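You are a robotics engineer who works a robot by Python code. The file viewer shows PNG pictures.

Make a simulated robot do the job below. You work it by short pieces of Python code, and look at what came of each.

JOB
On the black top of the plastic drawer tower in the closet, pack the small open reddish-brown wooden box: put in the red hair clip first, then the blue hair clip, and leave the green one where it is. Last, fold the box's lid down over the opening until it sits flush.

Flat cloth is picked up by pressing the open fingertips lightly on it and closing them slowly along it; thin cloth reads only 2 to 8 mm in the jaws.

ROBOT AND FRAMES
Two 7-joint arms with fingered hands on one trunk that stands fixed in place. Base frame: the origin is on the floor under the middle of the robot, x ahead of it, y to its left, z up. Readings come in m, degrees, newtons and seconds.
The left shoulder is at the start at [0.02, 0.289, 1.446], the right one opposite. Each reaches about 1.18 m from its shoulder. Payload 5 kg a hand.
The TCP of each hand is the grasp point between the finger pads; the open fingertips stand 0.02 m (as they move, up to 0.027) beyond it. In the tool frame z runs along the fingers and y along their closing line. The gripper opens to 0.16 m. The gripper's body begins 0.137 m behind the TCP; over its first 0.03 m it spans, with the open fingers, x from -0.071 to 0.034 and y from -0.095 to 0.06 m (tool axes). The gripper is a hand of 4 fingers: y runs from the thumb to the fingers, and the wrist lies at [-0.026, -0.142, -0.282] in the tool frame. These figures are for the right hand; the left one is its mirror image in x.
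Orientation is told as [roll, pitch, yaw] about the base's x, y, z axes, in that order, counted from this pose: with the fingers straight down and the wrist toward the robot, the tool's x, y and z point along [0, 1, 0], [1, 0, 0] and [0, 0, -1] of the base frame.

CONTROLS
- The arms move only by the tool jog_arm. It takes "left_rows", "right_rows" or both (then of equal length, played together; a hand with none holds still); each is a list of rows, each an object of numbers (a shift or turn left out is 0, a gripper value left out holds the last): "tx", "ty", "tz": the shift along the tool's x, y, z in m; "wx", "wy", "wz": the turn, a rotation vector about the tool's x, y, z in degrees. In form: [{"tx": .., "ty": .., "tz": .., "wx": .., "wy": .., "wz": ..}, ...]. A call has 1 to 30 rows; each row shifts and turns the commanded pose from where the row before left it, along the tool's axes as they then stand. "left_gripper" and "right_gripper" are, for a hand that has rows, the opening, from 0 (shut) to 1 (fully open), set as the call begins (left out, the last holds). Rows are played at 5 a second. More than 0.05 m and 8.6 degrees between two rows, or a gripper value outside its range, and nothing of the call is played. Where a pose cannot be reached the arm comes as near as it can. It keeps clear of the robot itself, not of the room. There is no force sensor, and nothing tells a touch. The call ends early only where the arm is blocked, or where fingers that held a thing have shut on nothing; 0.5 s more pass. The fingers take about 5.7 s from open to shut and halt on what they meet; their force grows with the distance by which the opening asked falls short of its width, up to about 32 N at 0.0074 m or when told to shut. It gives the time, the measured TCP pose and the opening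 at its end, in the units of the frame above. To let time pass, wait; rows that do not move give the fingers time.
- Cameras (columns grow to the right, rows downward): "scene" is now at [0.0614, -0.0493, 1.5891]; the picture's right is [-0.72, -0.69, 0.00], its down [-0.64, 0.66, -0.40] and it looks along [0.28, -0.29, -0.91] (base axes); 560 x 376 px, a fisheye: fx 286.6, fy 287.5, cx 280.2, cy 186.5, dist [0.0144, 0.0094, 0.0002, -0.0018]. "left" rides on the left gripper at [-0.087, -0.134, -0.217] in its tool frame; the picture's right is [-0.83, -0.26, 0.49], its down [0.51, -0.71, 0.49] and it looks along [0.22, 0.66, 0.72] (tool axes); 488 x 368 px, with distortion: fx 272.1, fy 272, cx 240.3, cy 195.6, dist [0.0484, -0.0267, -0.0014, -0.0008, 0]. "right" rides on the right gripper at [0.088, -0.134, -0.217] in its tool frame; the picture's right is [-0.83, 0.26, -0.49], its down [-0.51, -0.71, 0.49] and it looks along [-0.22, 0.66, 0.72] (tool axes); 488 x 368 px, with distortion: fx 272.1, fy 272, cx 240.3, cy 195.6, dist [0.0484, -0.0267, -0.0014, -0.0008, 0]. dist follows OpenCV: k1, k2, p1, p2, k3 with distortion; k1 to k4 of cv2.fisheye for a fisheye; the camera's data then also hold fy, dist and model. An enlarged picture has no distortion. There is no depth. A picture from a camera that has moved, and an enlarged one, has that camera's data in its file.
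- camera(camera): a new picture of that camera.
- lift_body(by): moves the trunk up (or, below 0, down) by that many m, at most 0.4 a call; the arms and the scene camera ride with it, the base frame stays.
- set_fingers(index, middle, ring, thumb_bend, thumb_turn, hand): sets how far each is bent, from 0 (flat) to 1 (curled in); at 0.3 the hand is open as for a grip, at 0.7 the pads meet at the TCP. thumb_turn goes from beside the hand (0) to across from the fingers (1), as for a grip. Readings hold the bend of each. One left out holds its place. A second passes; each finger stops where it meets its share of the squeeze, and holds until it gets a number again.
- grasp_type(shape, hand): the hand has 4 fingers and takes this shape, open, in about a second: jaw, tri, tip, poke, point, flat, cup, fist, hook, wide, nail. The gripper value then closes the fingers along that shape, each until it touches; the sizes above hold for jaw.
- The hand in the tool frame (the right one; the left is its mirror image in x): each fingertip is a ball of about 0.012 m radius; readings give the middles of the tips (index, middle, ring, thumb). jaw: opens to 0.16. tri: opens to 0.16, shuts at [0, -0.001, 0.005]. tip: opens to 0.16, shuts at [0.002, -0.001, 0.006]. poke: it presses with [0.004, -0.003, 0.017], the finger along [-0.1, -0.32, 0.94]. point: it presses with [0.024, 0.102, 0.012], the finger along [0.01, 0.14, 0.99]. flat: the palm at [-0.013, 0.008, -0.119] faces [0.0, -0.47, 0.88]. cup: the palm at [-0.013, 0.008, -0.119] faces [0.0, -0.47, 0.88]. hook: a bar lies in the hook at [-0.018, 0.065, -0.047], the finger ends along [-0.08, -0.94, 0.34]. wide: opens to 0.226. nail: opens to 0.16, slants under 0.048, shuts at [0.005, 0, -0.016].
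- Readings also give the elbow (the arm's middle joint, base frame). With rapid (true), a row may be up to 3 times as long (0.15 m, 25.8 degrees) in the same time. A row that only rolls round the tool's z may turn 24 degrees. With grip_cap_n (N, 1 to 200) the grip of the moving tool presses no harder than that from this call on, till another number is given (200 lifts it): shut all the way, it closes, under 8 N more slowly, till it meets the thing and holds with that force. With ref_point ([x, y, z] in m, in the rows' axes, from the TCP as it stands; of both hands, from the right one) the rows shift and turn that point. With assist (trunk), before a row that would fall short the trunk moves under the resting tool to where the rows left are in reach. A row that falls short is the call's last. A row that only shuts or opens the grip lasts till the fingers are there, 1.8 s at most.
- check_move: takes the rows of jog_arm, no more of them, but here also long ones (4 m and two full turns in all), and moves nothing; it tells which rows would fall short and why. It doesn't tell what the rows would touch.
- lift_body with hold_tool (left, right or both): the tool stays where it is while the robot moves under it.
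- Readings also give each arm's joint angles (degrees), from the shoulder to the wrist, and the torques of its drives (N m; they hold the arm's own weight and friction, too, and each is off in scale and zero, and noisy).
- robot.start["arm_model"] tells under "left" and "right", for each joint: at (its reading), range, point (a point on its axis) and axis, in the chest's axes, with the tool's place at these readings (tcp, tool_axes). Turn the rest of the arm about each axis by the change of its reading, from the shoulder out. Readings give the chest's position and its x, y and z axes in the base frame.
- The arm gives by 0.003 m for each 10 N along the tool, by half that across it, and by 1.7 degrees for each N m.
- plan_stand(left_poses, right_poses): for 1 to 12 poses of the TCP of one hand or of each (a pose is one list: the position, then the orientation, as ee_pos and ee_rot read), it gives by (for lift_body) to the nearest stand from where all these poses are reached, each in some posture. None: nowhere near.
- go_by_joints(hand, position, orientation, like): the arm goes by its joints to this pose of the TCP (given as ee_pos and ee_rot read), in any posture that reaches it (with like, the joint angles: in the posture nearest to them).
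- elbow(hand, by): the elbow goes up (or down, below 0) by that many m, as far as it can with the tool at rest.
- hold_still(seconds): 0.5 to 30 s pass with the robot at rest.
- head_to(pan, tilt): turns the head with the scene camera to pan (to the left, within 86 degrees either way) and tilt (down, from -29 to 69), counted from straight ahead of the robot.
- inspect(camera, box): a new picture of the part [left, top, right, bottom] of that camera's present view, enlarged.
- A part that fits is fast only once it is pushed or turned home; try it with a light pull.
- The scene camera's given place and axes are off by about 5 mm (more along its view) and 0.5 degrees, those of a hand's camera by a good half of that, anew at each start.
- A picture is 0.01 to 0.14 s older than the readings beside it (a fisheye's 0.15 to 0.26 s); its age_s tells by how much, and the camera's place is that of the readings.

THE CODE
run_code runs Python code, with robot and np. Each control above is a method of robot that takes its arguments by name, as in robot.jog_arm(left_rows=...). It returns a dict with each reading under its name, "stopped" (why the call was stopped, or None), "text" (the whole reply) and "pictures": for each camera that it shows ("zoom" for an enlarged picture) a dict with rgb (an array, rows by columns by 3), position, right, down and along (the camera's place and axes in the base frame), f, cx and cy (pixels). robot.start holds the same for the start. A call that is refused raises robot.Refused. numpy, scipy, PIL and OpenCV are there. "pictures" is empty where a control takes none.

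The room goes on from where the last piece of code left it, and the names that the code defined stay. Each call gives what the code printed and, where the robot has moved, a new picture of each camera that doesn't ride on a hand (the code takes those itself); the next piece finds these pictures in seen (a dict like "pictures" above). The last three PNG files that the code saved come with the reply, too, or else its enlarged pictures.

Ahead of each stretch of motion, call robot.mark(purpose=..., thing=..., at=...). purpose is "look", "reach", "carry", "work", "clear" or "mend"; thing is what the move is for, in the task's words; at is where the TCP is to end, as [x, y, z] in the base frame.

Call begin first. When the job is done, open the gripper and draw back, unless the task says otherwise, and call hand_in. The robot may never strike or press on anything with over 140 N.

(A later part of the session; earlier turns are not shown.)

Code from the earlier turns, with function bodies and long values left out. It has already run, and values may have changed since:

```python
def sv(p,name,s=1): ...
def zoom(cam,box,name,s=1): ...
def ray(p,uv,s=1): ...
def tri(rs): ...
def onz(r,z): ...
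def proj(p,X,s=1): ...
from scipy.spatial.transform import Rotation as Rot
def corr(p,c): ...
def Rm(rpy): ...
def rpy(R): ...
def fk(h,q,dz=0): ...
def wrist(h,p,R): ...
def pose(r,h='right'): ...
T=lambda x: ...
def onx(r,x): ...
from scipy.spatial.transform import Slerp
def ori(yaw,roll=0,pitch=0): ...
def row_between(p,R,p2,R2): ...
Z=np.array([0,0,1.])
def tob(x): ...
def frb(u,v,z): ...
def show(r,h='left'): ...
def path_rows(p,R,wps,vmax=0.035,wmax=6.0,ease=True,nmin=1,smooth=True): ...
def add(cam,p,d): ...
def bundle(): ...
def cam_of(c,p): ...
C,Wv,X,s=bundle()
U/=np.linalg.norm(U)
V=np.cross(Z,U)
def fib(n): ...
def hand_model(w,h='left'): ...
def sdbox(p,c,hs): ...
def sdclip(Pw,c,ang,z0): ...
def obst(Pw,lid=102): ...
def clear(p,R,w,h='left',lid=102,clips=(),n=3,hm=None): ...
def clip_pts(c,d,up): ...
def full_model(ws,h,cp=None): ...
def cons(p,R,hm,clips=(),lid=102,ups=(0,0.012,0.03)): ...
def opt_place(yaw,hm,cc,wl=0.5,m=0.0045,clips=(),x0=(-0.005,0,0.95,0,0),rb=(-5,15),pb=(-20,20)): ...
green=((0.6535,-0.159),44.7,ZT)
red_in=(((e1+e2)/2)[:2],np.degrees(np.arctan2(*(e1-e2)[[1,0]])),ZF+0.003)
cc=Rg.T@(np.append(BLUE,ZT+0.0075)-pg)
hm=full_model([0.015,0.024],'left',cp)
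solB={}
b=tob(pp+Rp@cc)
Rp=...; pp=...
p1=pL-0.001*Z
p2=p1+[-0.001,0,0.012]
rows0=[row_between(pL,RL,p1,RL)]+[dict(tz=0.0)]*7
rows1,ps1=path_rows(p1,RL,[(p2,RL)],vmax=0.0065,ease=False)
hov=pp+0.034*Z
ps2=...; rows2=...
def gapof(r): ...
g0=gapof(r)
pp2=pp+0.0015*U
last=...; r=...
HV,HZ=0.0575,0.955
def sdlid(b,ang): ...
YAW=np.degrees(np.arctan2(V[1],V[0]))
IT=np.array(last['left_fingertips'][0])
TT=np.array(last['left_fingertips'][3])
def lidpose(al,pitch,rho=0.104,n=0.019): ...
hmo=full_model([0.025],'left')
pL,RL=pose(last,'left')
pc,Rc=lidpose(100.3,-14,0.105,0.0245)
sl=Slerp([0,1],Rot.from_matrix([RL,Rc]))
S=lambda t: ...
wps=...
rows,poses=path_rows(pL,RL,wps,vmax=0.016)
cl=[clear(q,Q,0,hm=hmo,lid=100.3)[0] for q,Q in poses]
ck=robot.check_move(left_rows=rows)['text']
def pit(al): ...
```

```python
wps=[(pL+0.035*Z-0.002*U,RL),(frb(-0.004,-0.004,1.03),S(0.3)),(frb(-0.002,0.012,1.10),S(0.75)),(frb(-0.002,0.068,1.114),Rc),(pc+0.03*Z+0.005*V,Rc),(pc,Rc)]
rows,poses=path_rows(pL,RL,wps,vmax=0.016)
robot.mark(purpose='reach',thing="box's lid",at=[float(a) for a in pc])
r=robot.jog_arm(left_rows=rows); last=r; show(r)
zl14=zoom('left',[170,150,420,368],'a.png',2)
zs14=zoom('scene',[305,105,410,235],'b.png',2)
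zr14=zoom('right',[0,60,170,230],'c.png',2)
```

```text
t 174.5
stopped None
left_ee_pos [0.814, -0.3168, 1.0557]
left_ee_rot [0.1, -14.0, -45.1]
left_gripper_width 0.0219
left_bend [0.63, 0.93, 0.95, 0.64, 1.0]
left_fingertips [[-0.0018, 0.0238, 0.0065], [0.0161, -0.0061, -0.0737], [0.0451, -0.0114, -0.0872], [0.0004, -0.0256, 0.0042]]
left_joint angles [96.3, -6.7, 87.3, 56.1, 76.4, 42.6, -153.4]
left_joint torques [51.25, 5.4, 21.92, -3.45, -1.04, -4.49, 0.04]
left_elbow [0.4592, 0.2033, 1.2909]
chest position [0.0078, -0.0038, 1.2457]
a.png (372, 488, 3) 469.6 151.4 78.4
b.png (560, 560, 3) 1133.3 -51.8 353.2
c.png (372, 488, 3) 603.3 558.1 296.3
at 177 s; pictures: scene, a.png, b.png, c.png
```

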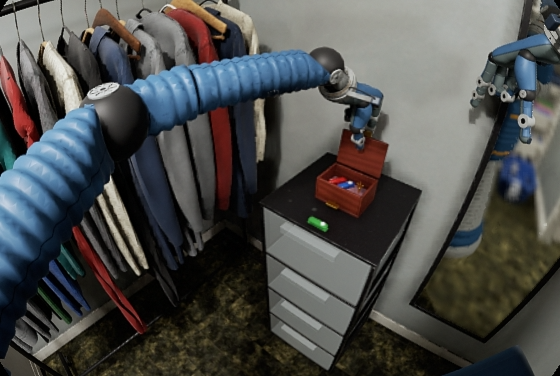

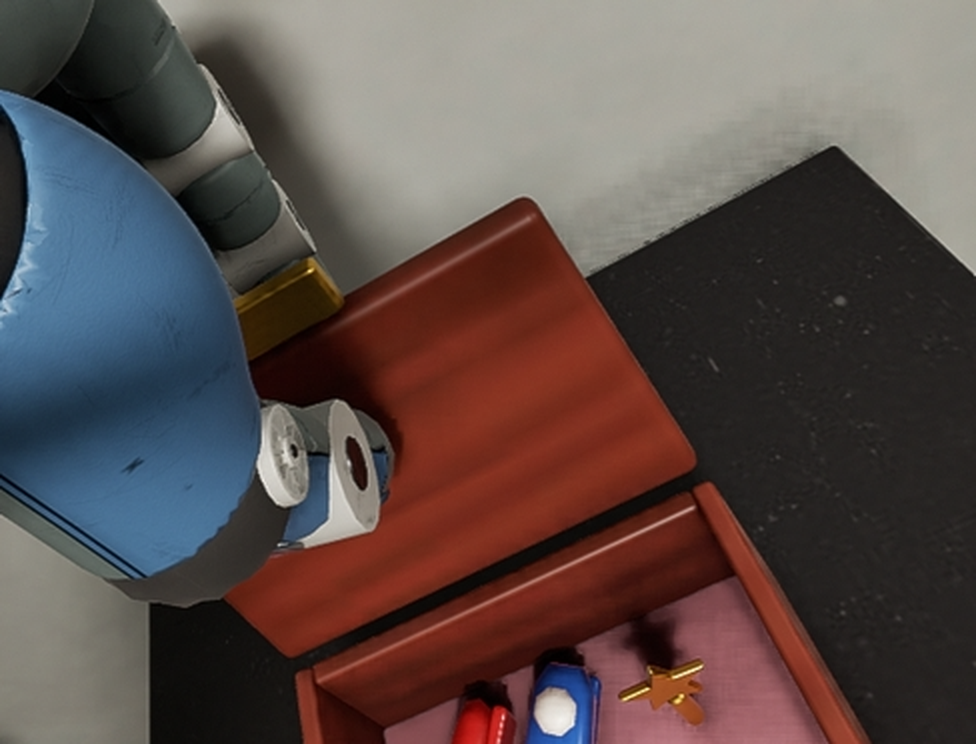

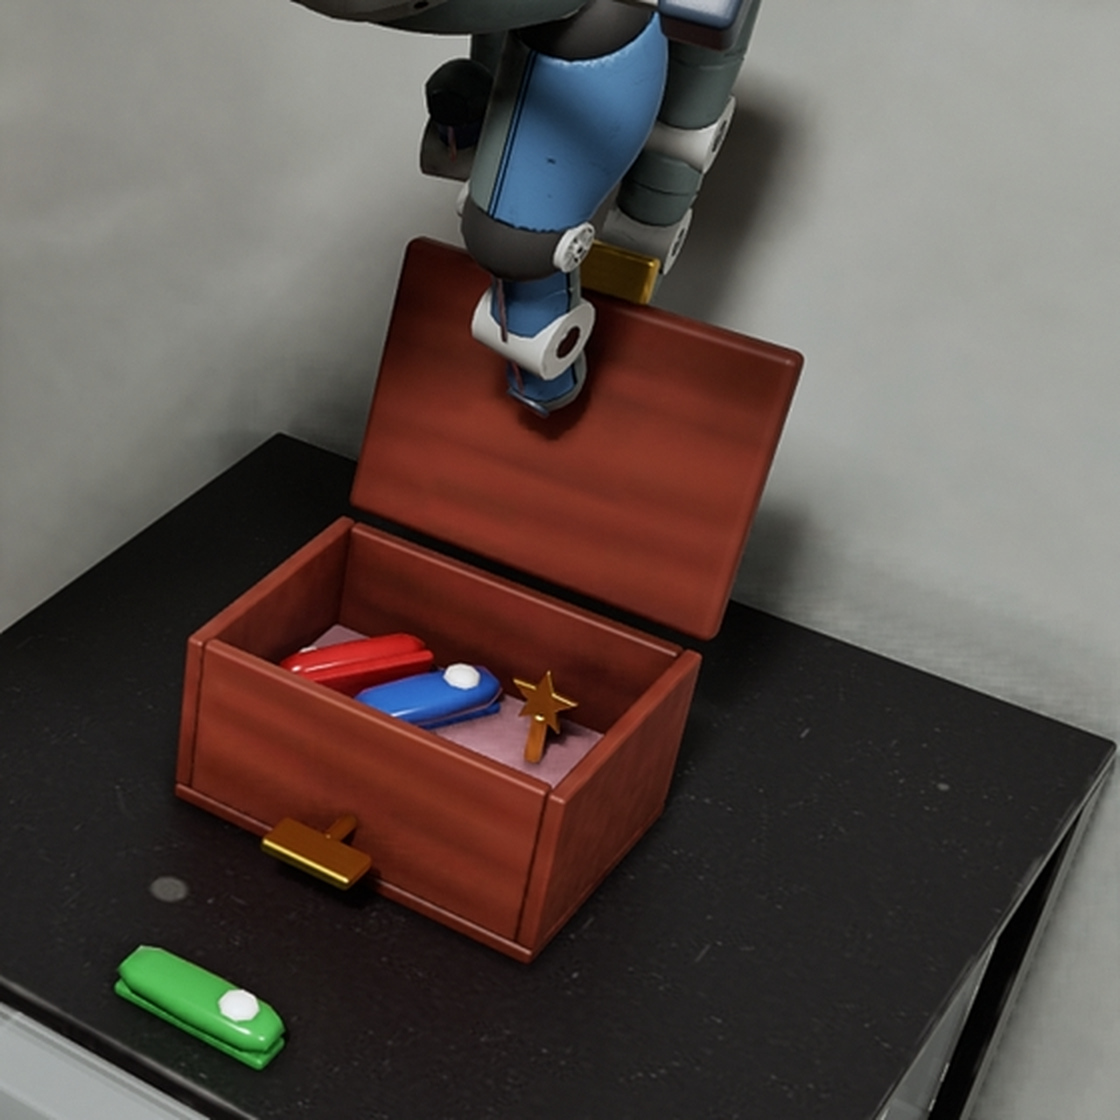

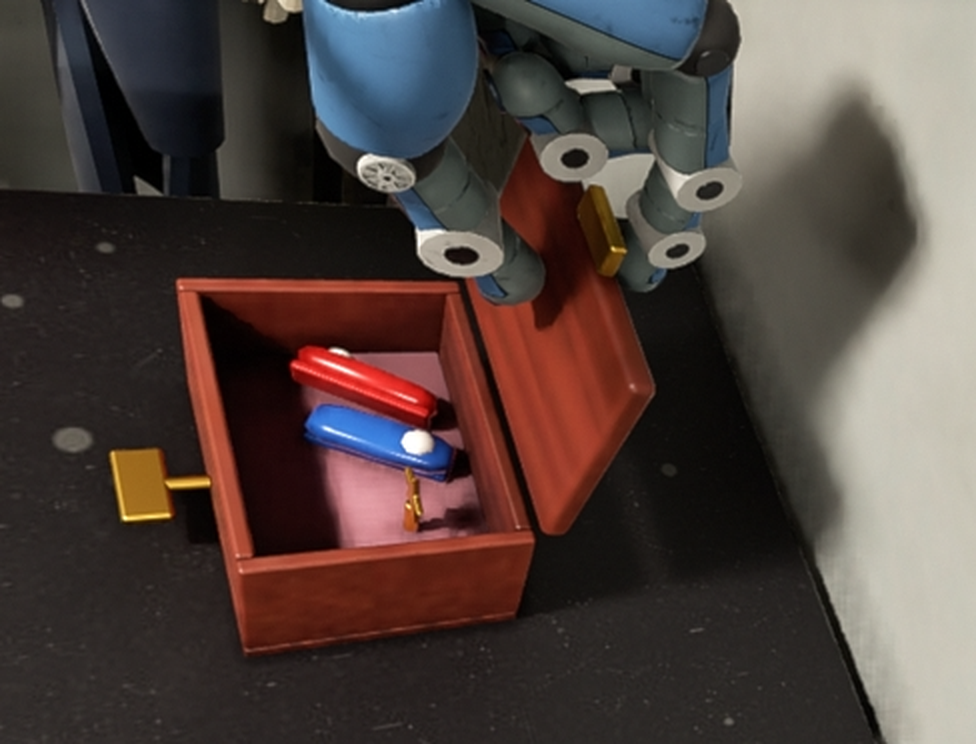

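```python
pL,RL=pose(last,'left')
def arc_rows(p,R,als,rho=0.106,n=0.019):
    rows=[]
    for al in als:
        q,Q=lidpose(al,pit(al),rho,n); rows.append(row_between(p,R,q,Q)); p,R=q,Q
    return rows,(p,R)
als=[101.5,99,95.5]+list(np.arange(91,24,-5.5))+[21,19]
rows,end=arc_rows(pL,RL,als); rest,_=arc_rows(*end,[15,10,5,0])
ck=robot.check_move(left_rows=rows+rest)['text']; print(len(rows),ck)
assert ck.startswith('every')
robot.mark(purpose='work',thing="box's lid",at=[float(a) for a in lidpose(0,pit(0),0.106)[0]])
r=robot.jog_arm(left_rows=rows); last=r; show(r); print(end[0])
zl15=zoom('left',[170,110,488,368],'a.png',2)
zs15=zoom('scene',[290,135,400,240],'b.png',2)
zr15=zoom('right',[0,90,140,230],'c.png',2)
```

```text
18 every row is in reach
left fingertips at the last pose, as now bent (base frame): [[0.726, -0.231, 0.975], [0.681, -0.16, 1.0], [0.692, -0.129, 1.003], [0.705, -0.207, 0.936]]
t 184.8
stopped None
left_ee_pos [0.72, -0.2211, 0.9963]
left_ee_rot [0.4, -45.6, -45.2]
left_gripper_width 0.0226
left_bend [0.63, 0.93, 0.95, 0.64, 1.0]
left_fingertips [[-0.0018, 0.0238, 0.0065], [0.0163, -0.005, -0.0727], [0.0451, -0.0114, -0.0872], [0.0004, -0.0256, 0.0042]]
left_joint angles [67.6, 20.5, 96.7, 103.0, -4.6, 37.1, -105.3]
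left_joint torques [41.65, -2.03, 26.55, 8.39, -2.86, -1.8, 0.09]
left_elbow [0.4192, 0.4119, 1.0825]
chest position [0.0083, -0.0026, 1.2444]
[ 0.7202 -0.2221  0.9949]
a.png (372, 488, 3) 397.5 120.1 123.8
b.png (560, 560, 3) 1353.6 -46.8 274.7
c.png (372, 488, 3) 732.2 677.4 280.3
at 188 s; pictures: scene, a.png, b.png, c.png
```

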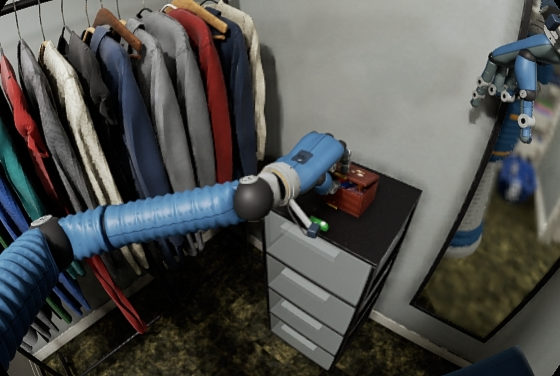

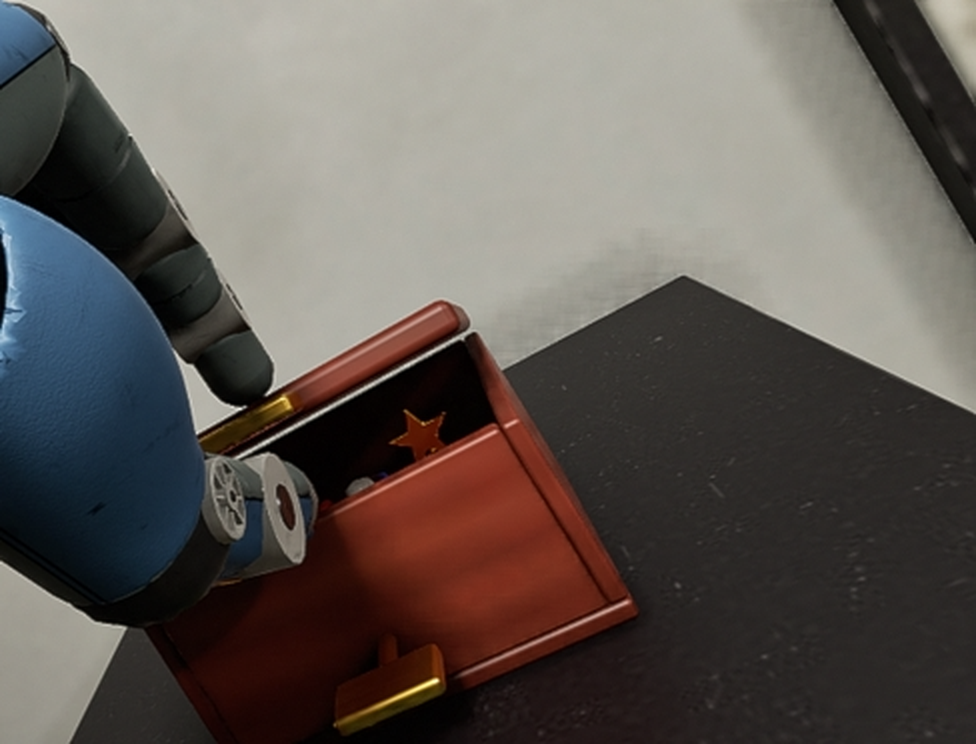

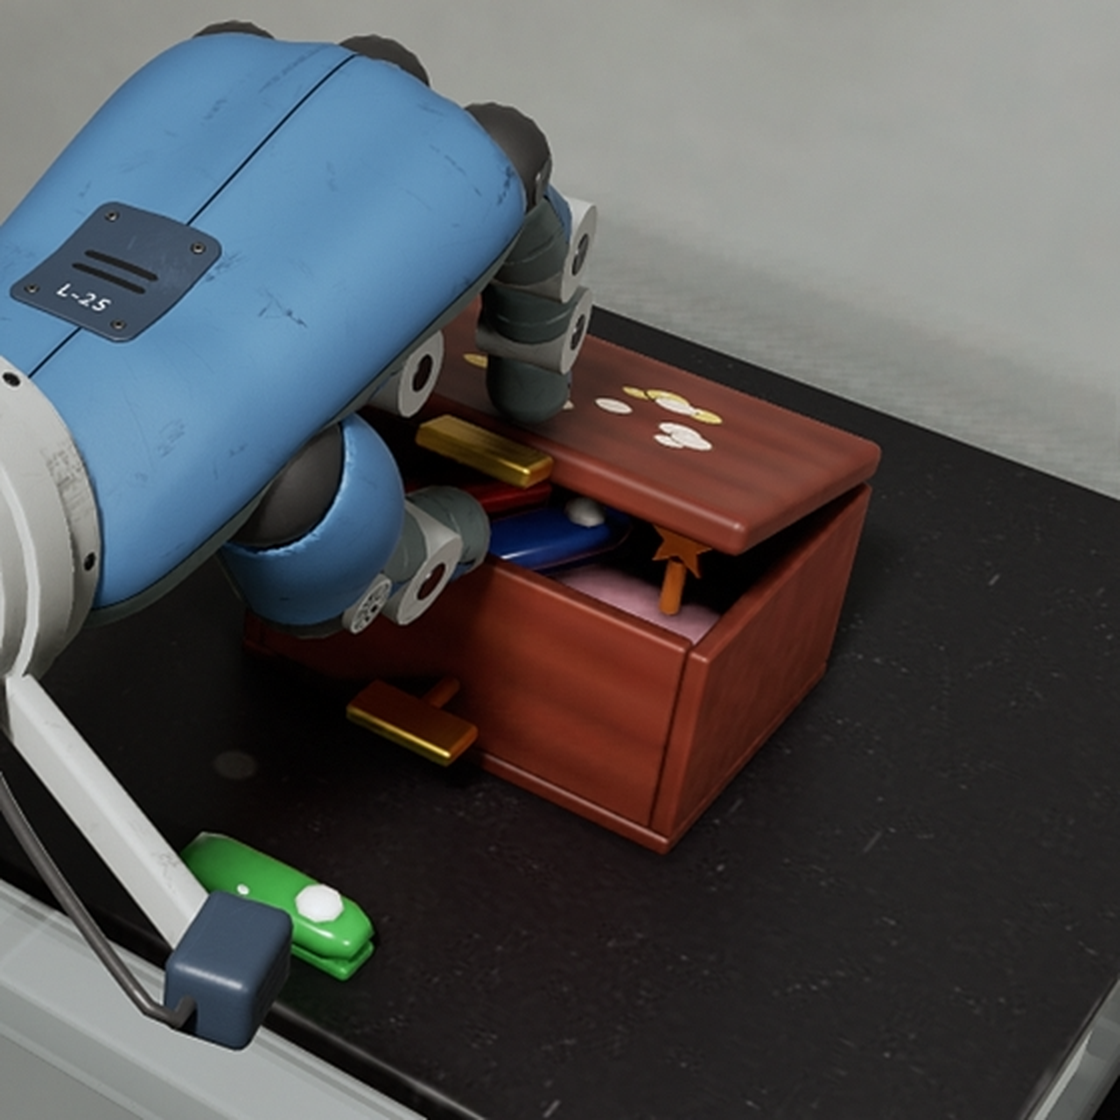

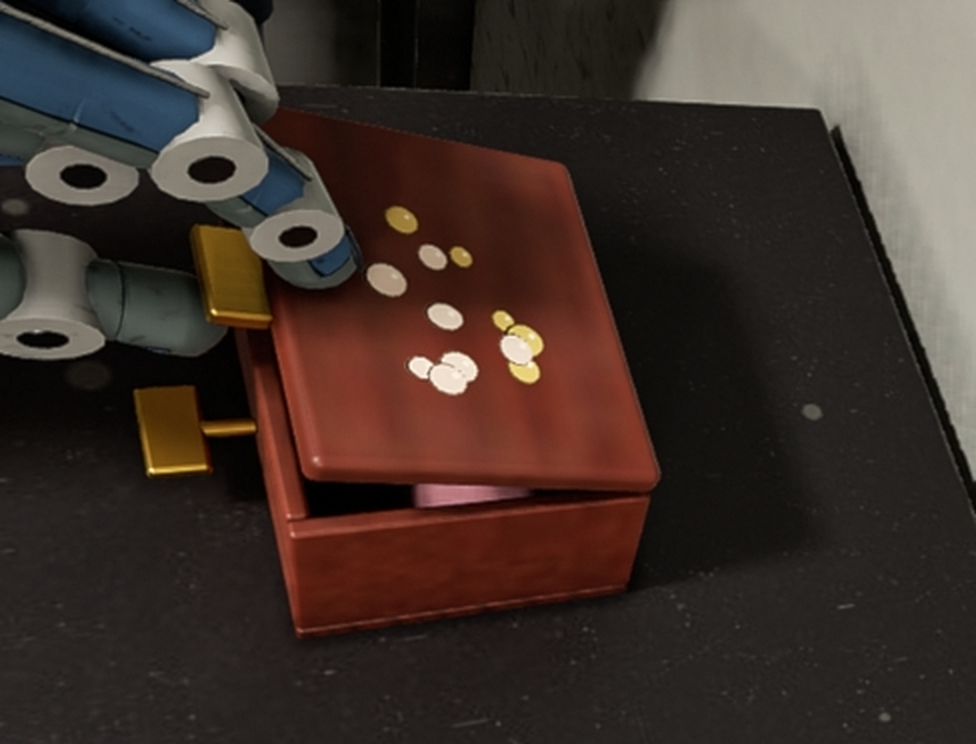

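```python
pL,RL=pose(last,'left')
ql,qs,qr=cam_of('left',zl15),cam_of('scene',zs15),cam_of('right',zr15)
G={}
for n,a,b,c in [('lidFRtop',(442,304),(738,526),(318,461)),('lidFRbot',(455,330),(737,551),(316,478)),('lidBRtop',None,(876,449),(656,470)),('lidBRbot',None,(873,472),(653,487)),('rimFR',(516,423),(706,659),(293,533)),('rimBR',(475,334),(868,487),(648,496)),('botFR',(636,613),(665,851),(298,636))]:
    x,e=tri([ray(q,uv,2) for q,uv in ((ql,a),(qs,b),(qr,c)) if uv]); G[n]=tob(x); print(n,G[n],e)
d=G['lidFRtop']-G['lidBRtop']; al=np.arctan2(d[2],-d[1]); print(np.degrees(al))
it=tob(pL+RL@IT); print(it,(it-G['lidFRtop'])@[0,np.sin(al),np.cos(al)]); print(tob(last['left_elbow']))
```

```text
lidFRtop [ 0.0728 -0.0457  0.9954] [0.0005, 0.0006, 0.0003]
lidFRbot [ 0.0731 -0.0459  0.9866] [0.0006, 0.0007, 0.0003]
lidBRtop [0.0717 0.0561 0.9672] [0.0013, 0.0013]
lidBRbot [0.0731 0.0558 0.959 ] [0.0006, 0.0006]
rimFR [ 0.0737 -0.053   0.9537] [0.0006, 0.0006, 0.0007]
rimBR [0.0736 0.0546 0.9539] [0.0004, 0.0001, 0.0005]
botFR [ 0.0747 -0.0539  0.8825] [0.0006, 0.0006, 0.0004]
15.490012323531502
[-0.0006 -0.0373  1.0087] 0.015075420819000644
[-0.2357 -0.7195  1.0825]
at 188 s; pictures: none, as the robot has not moved
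```

```python
tp=lambda v,z: frb(0,v,z)-RL@IT
pe=tp(-0.047,0.9768)
rows,poses=path_rows(pL,RL,[(tp(-0.0435,0.993),RL),(pe,RL)],vmax=0.007)
ck=robot.check_move(left_rows=rows)['text']; print(len(rows),ck,min(clear(q,Q,0,hm=hmo,lid=None)[0] for q,Q in poses))
assert ck.startswith('every')
robot.mark(purpose='work',thing="box's lid",at=[float(a) for a in pe])
r=robot.jog_arm(left_rows=rows); last=r; show(r); print(pe)
zl16=zoom('left',[200,150,440,330],'a.png',2)
zs16=zoom('scene',[320,155,390,225],'b.png',2)
zr16=zoom('right',[0,110,130,220],'c.png',2)
```

```text
7 every row is in reach
left fingertips at the last pose, as now bent (base frame): [[0.728, -0.233, 0.976], [0.685, -0.165, 1.011], [0.696, -0.135, 1.017], [0.703, -0.206, 0.942]] (0.0092, 'F', 'tdist')
t 192.1
stopped None
left_ee_pos [0.7129, -0.2165, 0.9662]
left_ee_rot [0.4, -45.8, -45.2]
left_gripper_width 0.0242
left_bend [0.63, 0.93, 0.95, 0.64, 1.0]
left_fingertips [[-0.0014, 0.0253, 0.0071], [0.0163, -0.005, -0.0727], [0.0451, -0.0114, -0.0872], [0.0004, -0.0256, 0.0042]]
left_joint angles [63.7, 21.1, 97.2, 102.9, -8.7, 36.0, -104.9]
left_joint torques [39.53, -2.49, 24.97, 9.24, -2.46, -1.51, -0.04]
left_elbow [0.4046, 0.4166, 1.0587]
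chest position [0.007, -0.0029, 1.2452]
[ 0.7128 -0.2146  0.9644]
a.png (372, 488, 3) 561.1 82.7 95.6
b.png (560, 560, 3) 2089.0 -288.6 252.7
c.png (372, 488, 3) 931.8 832.5 289.2
at 195 s; pictures: scene, a.png, b.png, c.png
```

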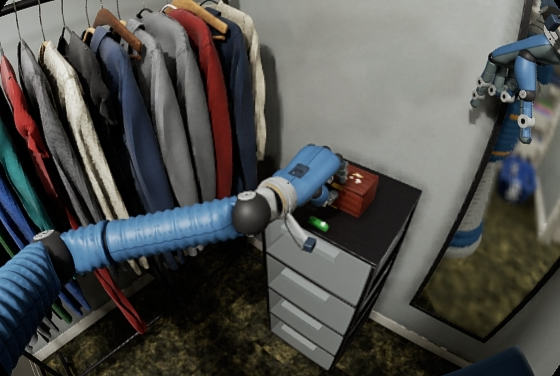

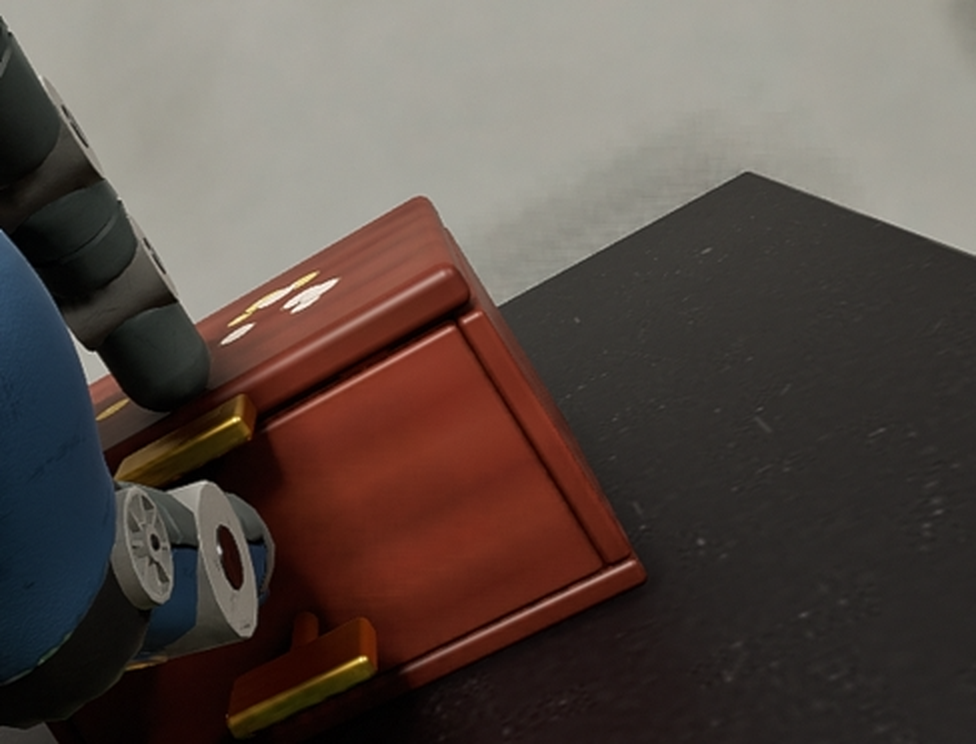

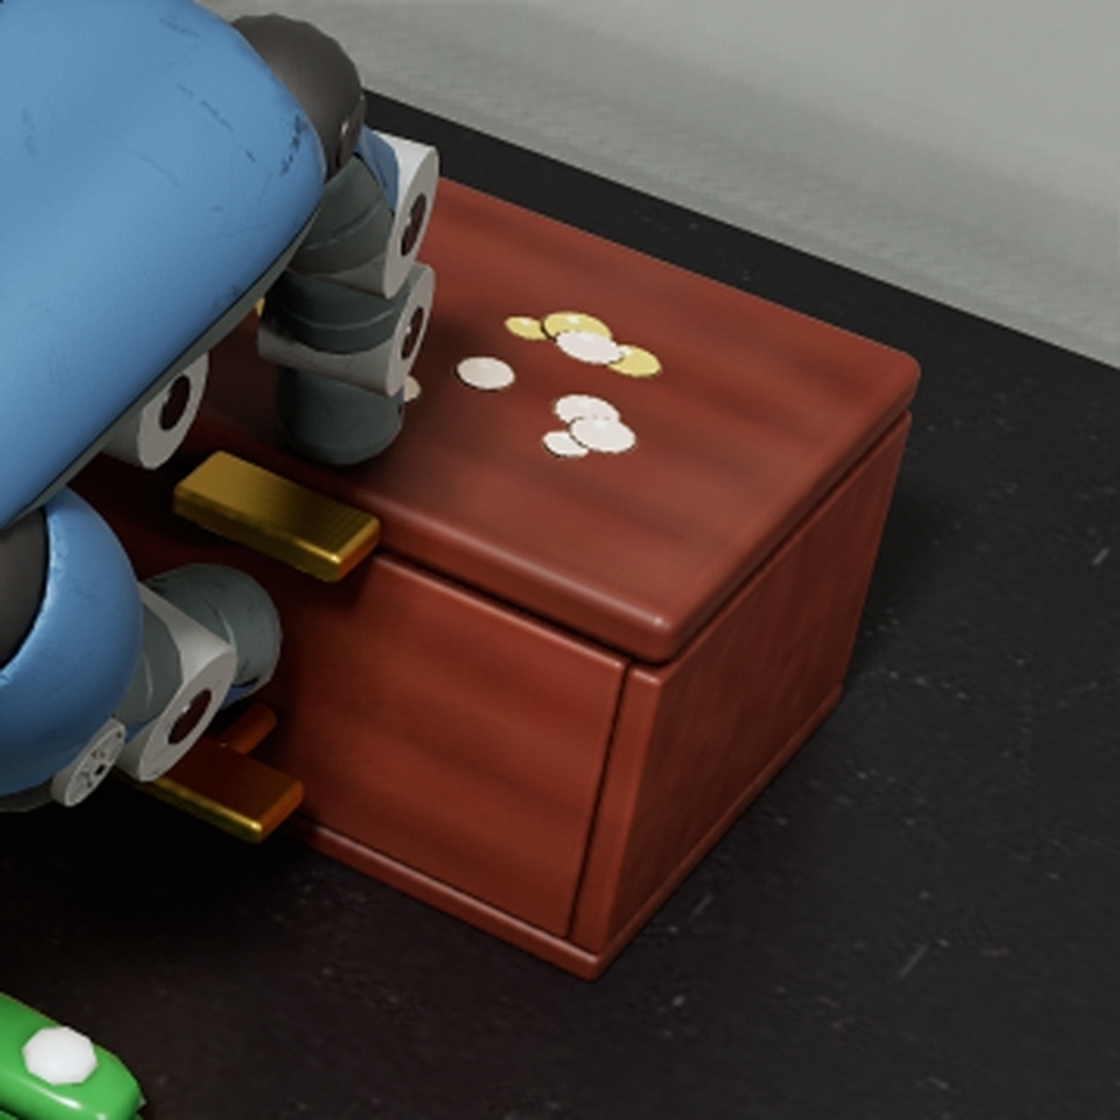

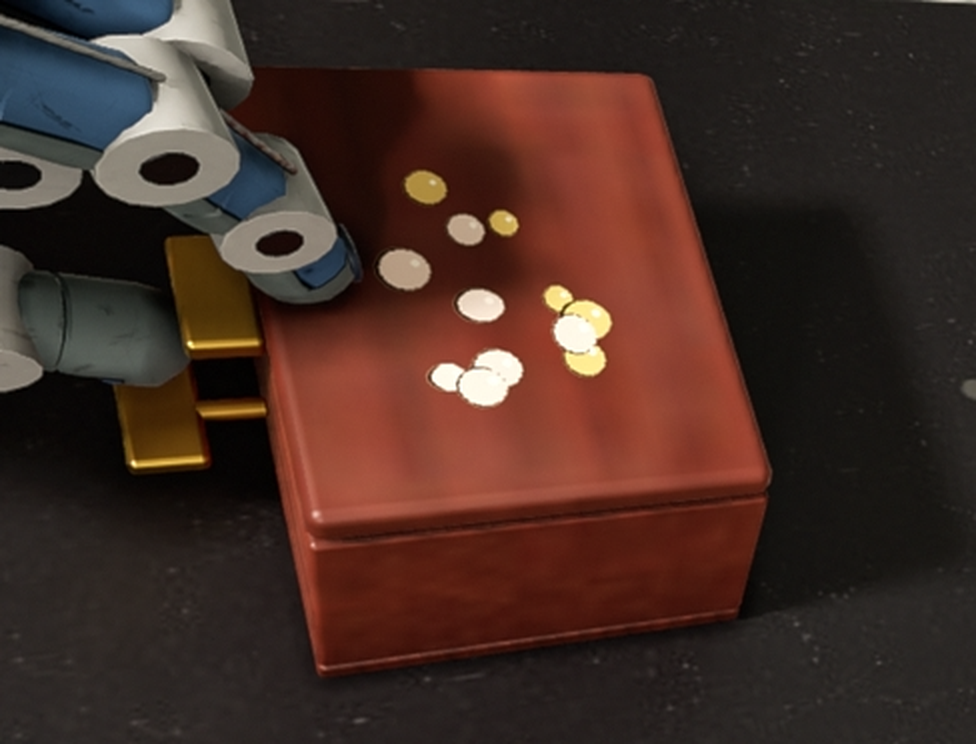

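```python
pL,RL=pose(last,'left')
ql,qs,qr=cam_of('left',zl16),cam_of('scene',zs16),cam_of('right',zr16)
for n,a,b,c in [('lidFRtop',(450,270),(665,625),(318,514)),('lidBRtop',(424,198),(914,363),(766,471))]:
    x,e=tri([ray(q,uv,2) for q,uv in ((ql,a),(qs,b),(qr,c)) if uv]); G[n]=tob(x); print(n,G[n],e)
d=G['lidFRtop']-G['lidBRtop']; al=np.degrees(np.arctan2(d[2],-d[1])); print('lid angle',al)
Re=Rm([0,-12,YAW]); pe=frb(0,-0.135,1.11)
sl=Slerp([0,1],Rot.from_matrix([RL,Re])); S=lambda t: sl(t).as_matrix()
rows,poses=path_rows(pL,RL,[(pL-0.022*V+0.016*Z,S(0.05)),(pL-0.048*V+0.06*Z,S(0.45)),(pe,Re)],vmax=0.0085,wmax=2.0,ease=False)
cl=[clear(q,Q,min(0.16,0.027+0.028*(0.2*(i+1)+0.15)),lid=1,clips=[green])[0] for i,(q,Q) in enumerate(poses)]
cl2=[clear(q,Q,0.027,lid=1,clips=[green])[0] for q,Q in poses]
ck=robot.check_move(left_rows=rows)['text']; print(len(rows),ck,cl[:6],cl2[:6])
assert ck.startswith('every') and abs(al)<1.2 and min(cl[1:])[0]>0.005
robot.mark(purpose='clear',thing="box's lid",at=[float(a) for a in pe])
r=robot.jog_arm(left_rows=rows,left_gripper=1.0); last=r; show(r)
zs17=zoom('scene',[295,150,395,240],'b.png',2)
zr17=zoom('right',[0,110,130,220],'c.png',2)
q=cam_of('scene',zs17); print({k:proj(q,X[k],2) for k in ('greenpearl','botFR','botFL','keyFL','keyFR')})
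```

```text
lidFRtop [ 0.0731 -0.0518  0.9658] [0.0005, 0.0007, 0.0013]
lidBRtop [0.0732 0.0533 0.9665] [0.0005, 0.0004, 0.0009]
lid angle -0.3716281864661174
21 every row is in reach
left fingertips at the last pose, as now bent (base frame): [[0.677, -0.189, 1.105], [0.667, -0.138, 1.178], [0.677, -0.115, 1.19], [0.648, -0.15, 1.097]] [(0.0116, 'lid', 'tdist'), (0.0184, 'lid', 'idist'), (0.0252, 'lid', 'idist'), (0.0319, 'lid', 'idist'), (0.0384, 'lid', 'idist'), (0.0449, 'lid', 'idist')] [(0.0069, 'lid', 'tdist'), (0.012, 'lid', 'tdist'), (0.0178, 'lid', 'tdist'), (0.0228, 'lid', 'idist'), (0.0277, 'lid', 'idist'), (0.0331, 'lid', 'idist')]
t 202.0
stopped None
left_ee_pos [0.6655, -0.1676, 1.1086]
left_ee_rot [-0.4, -11.9, -44.9]
left_gripper_width 0.1446
left_bend [0.31, 0.93, 0.95, 0.33, 0.97]
left_fingertips [[0.0, 0.092, 0.0046], [0.0238, -0.0061, -0.074], [0.0448, -0.0112, -0.0857], [0.0002, -0.093, 0.0031]]
left_joint angles [104.1, 18.5, 87.8, 100.2, 69.0, 52.3, -131.3]
left_joint torques [43.44, 5.04, 27.24, -5.81, -2.29, -3.26, 0.06]
left_elbow [0.4401, 0.3995, 1.3489]
chest position [0.0074, -0.0032, 1.2451]
b.png (560, 560, 3) 1492.2 -77.6 232.1
c.png (372, 488, 3) 931.8 832.5 289.2
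{'greenpearl': array([297.8459, 854.6214]), 'botFR': array([680.0402, 799.9384]), 'botFL': array([213.639 , 575.6725]), 'keyFL': array([329.6092, 639.6088]), 'keyFR': array([440.5184, 696.24  ])}
at 204 s; pictures: scene, b.png, c.png
```

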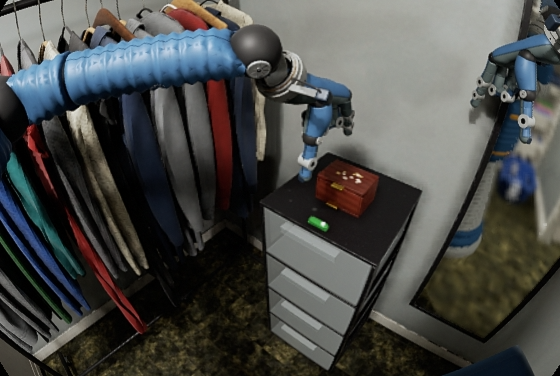

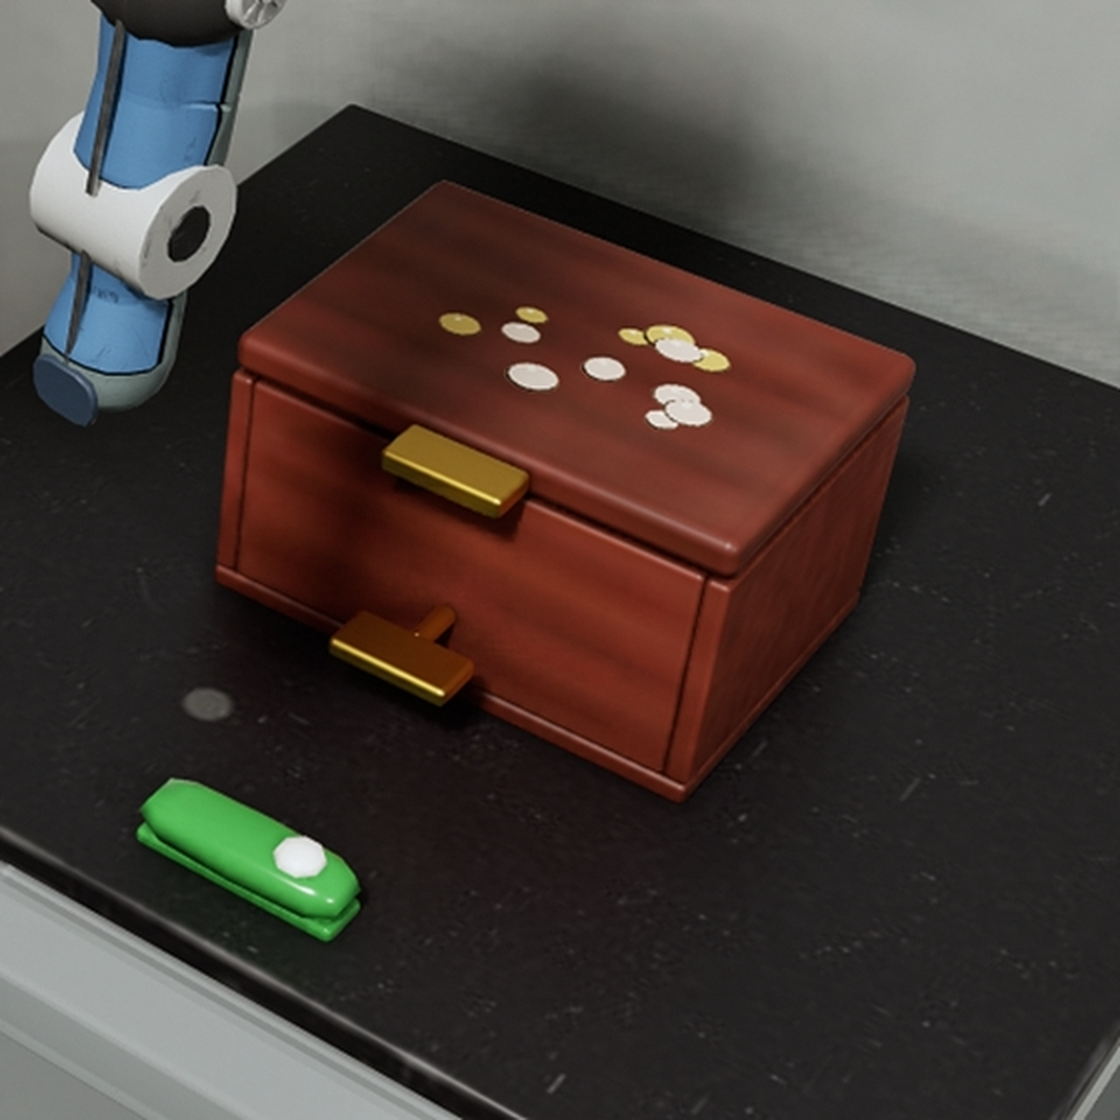

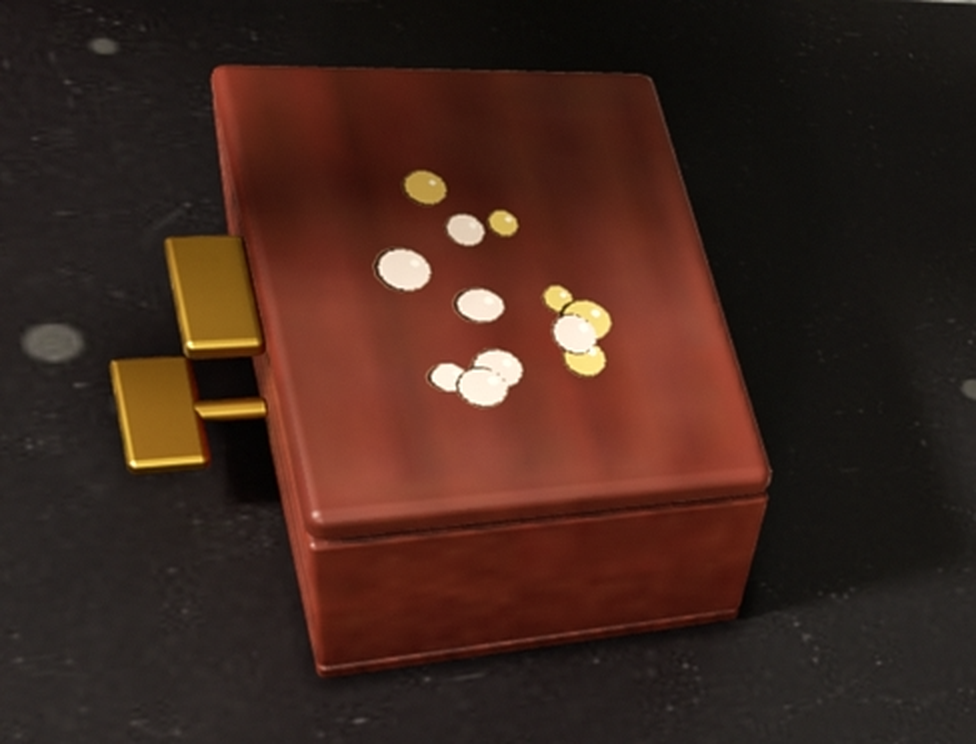

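Request:
hand_in()

```text
Handed in.
```

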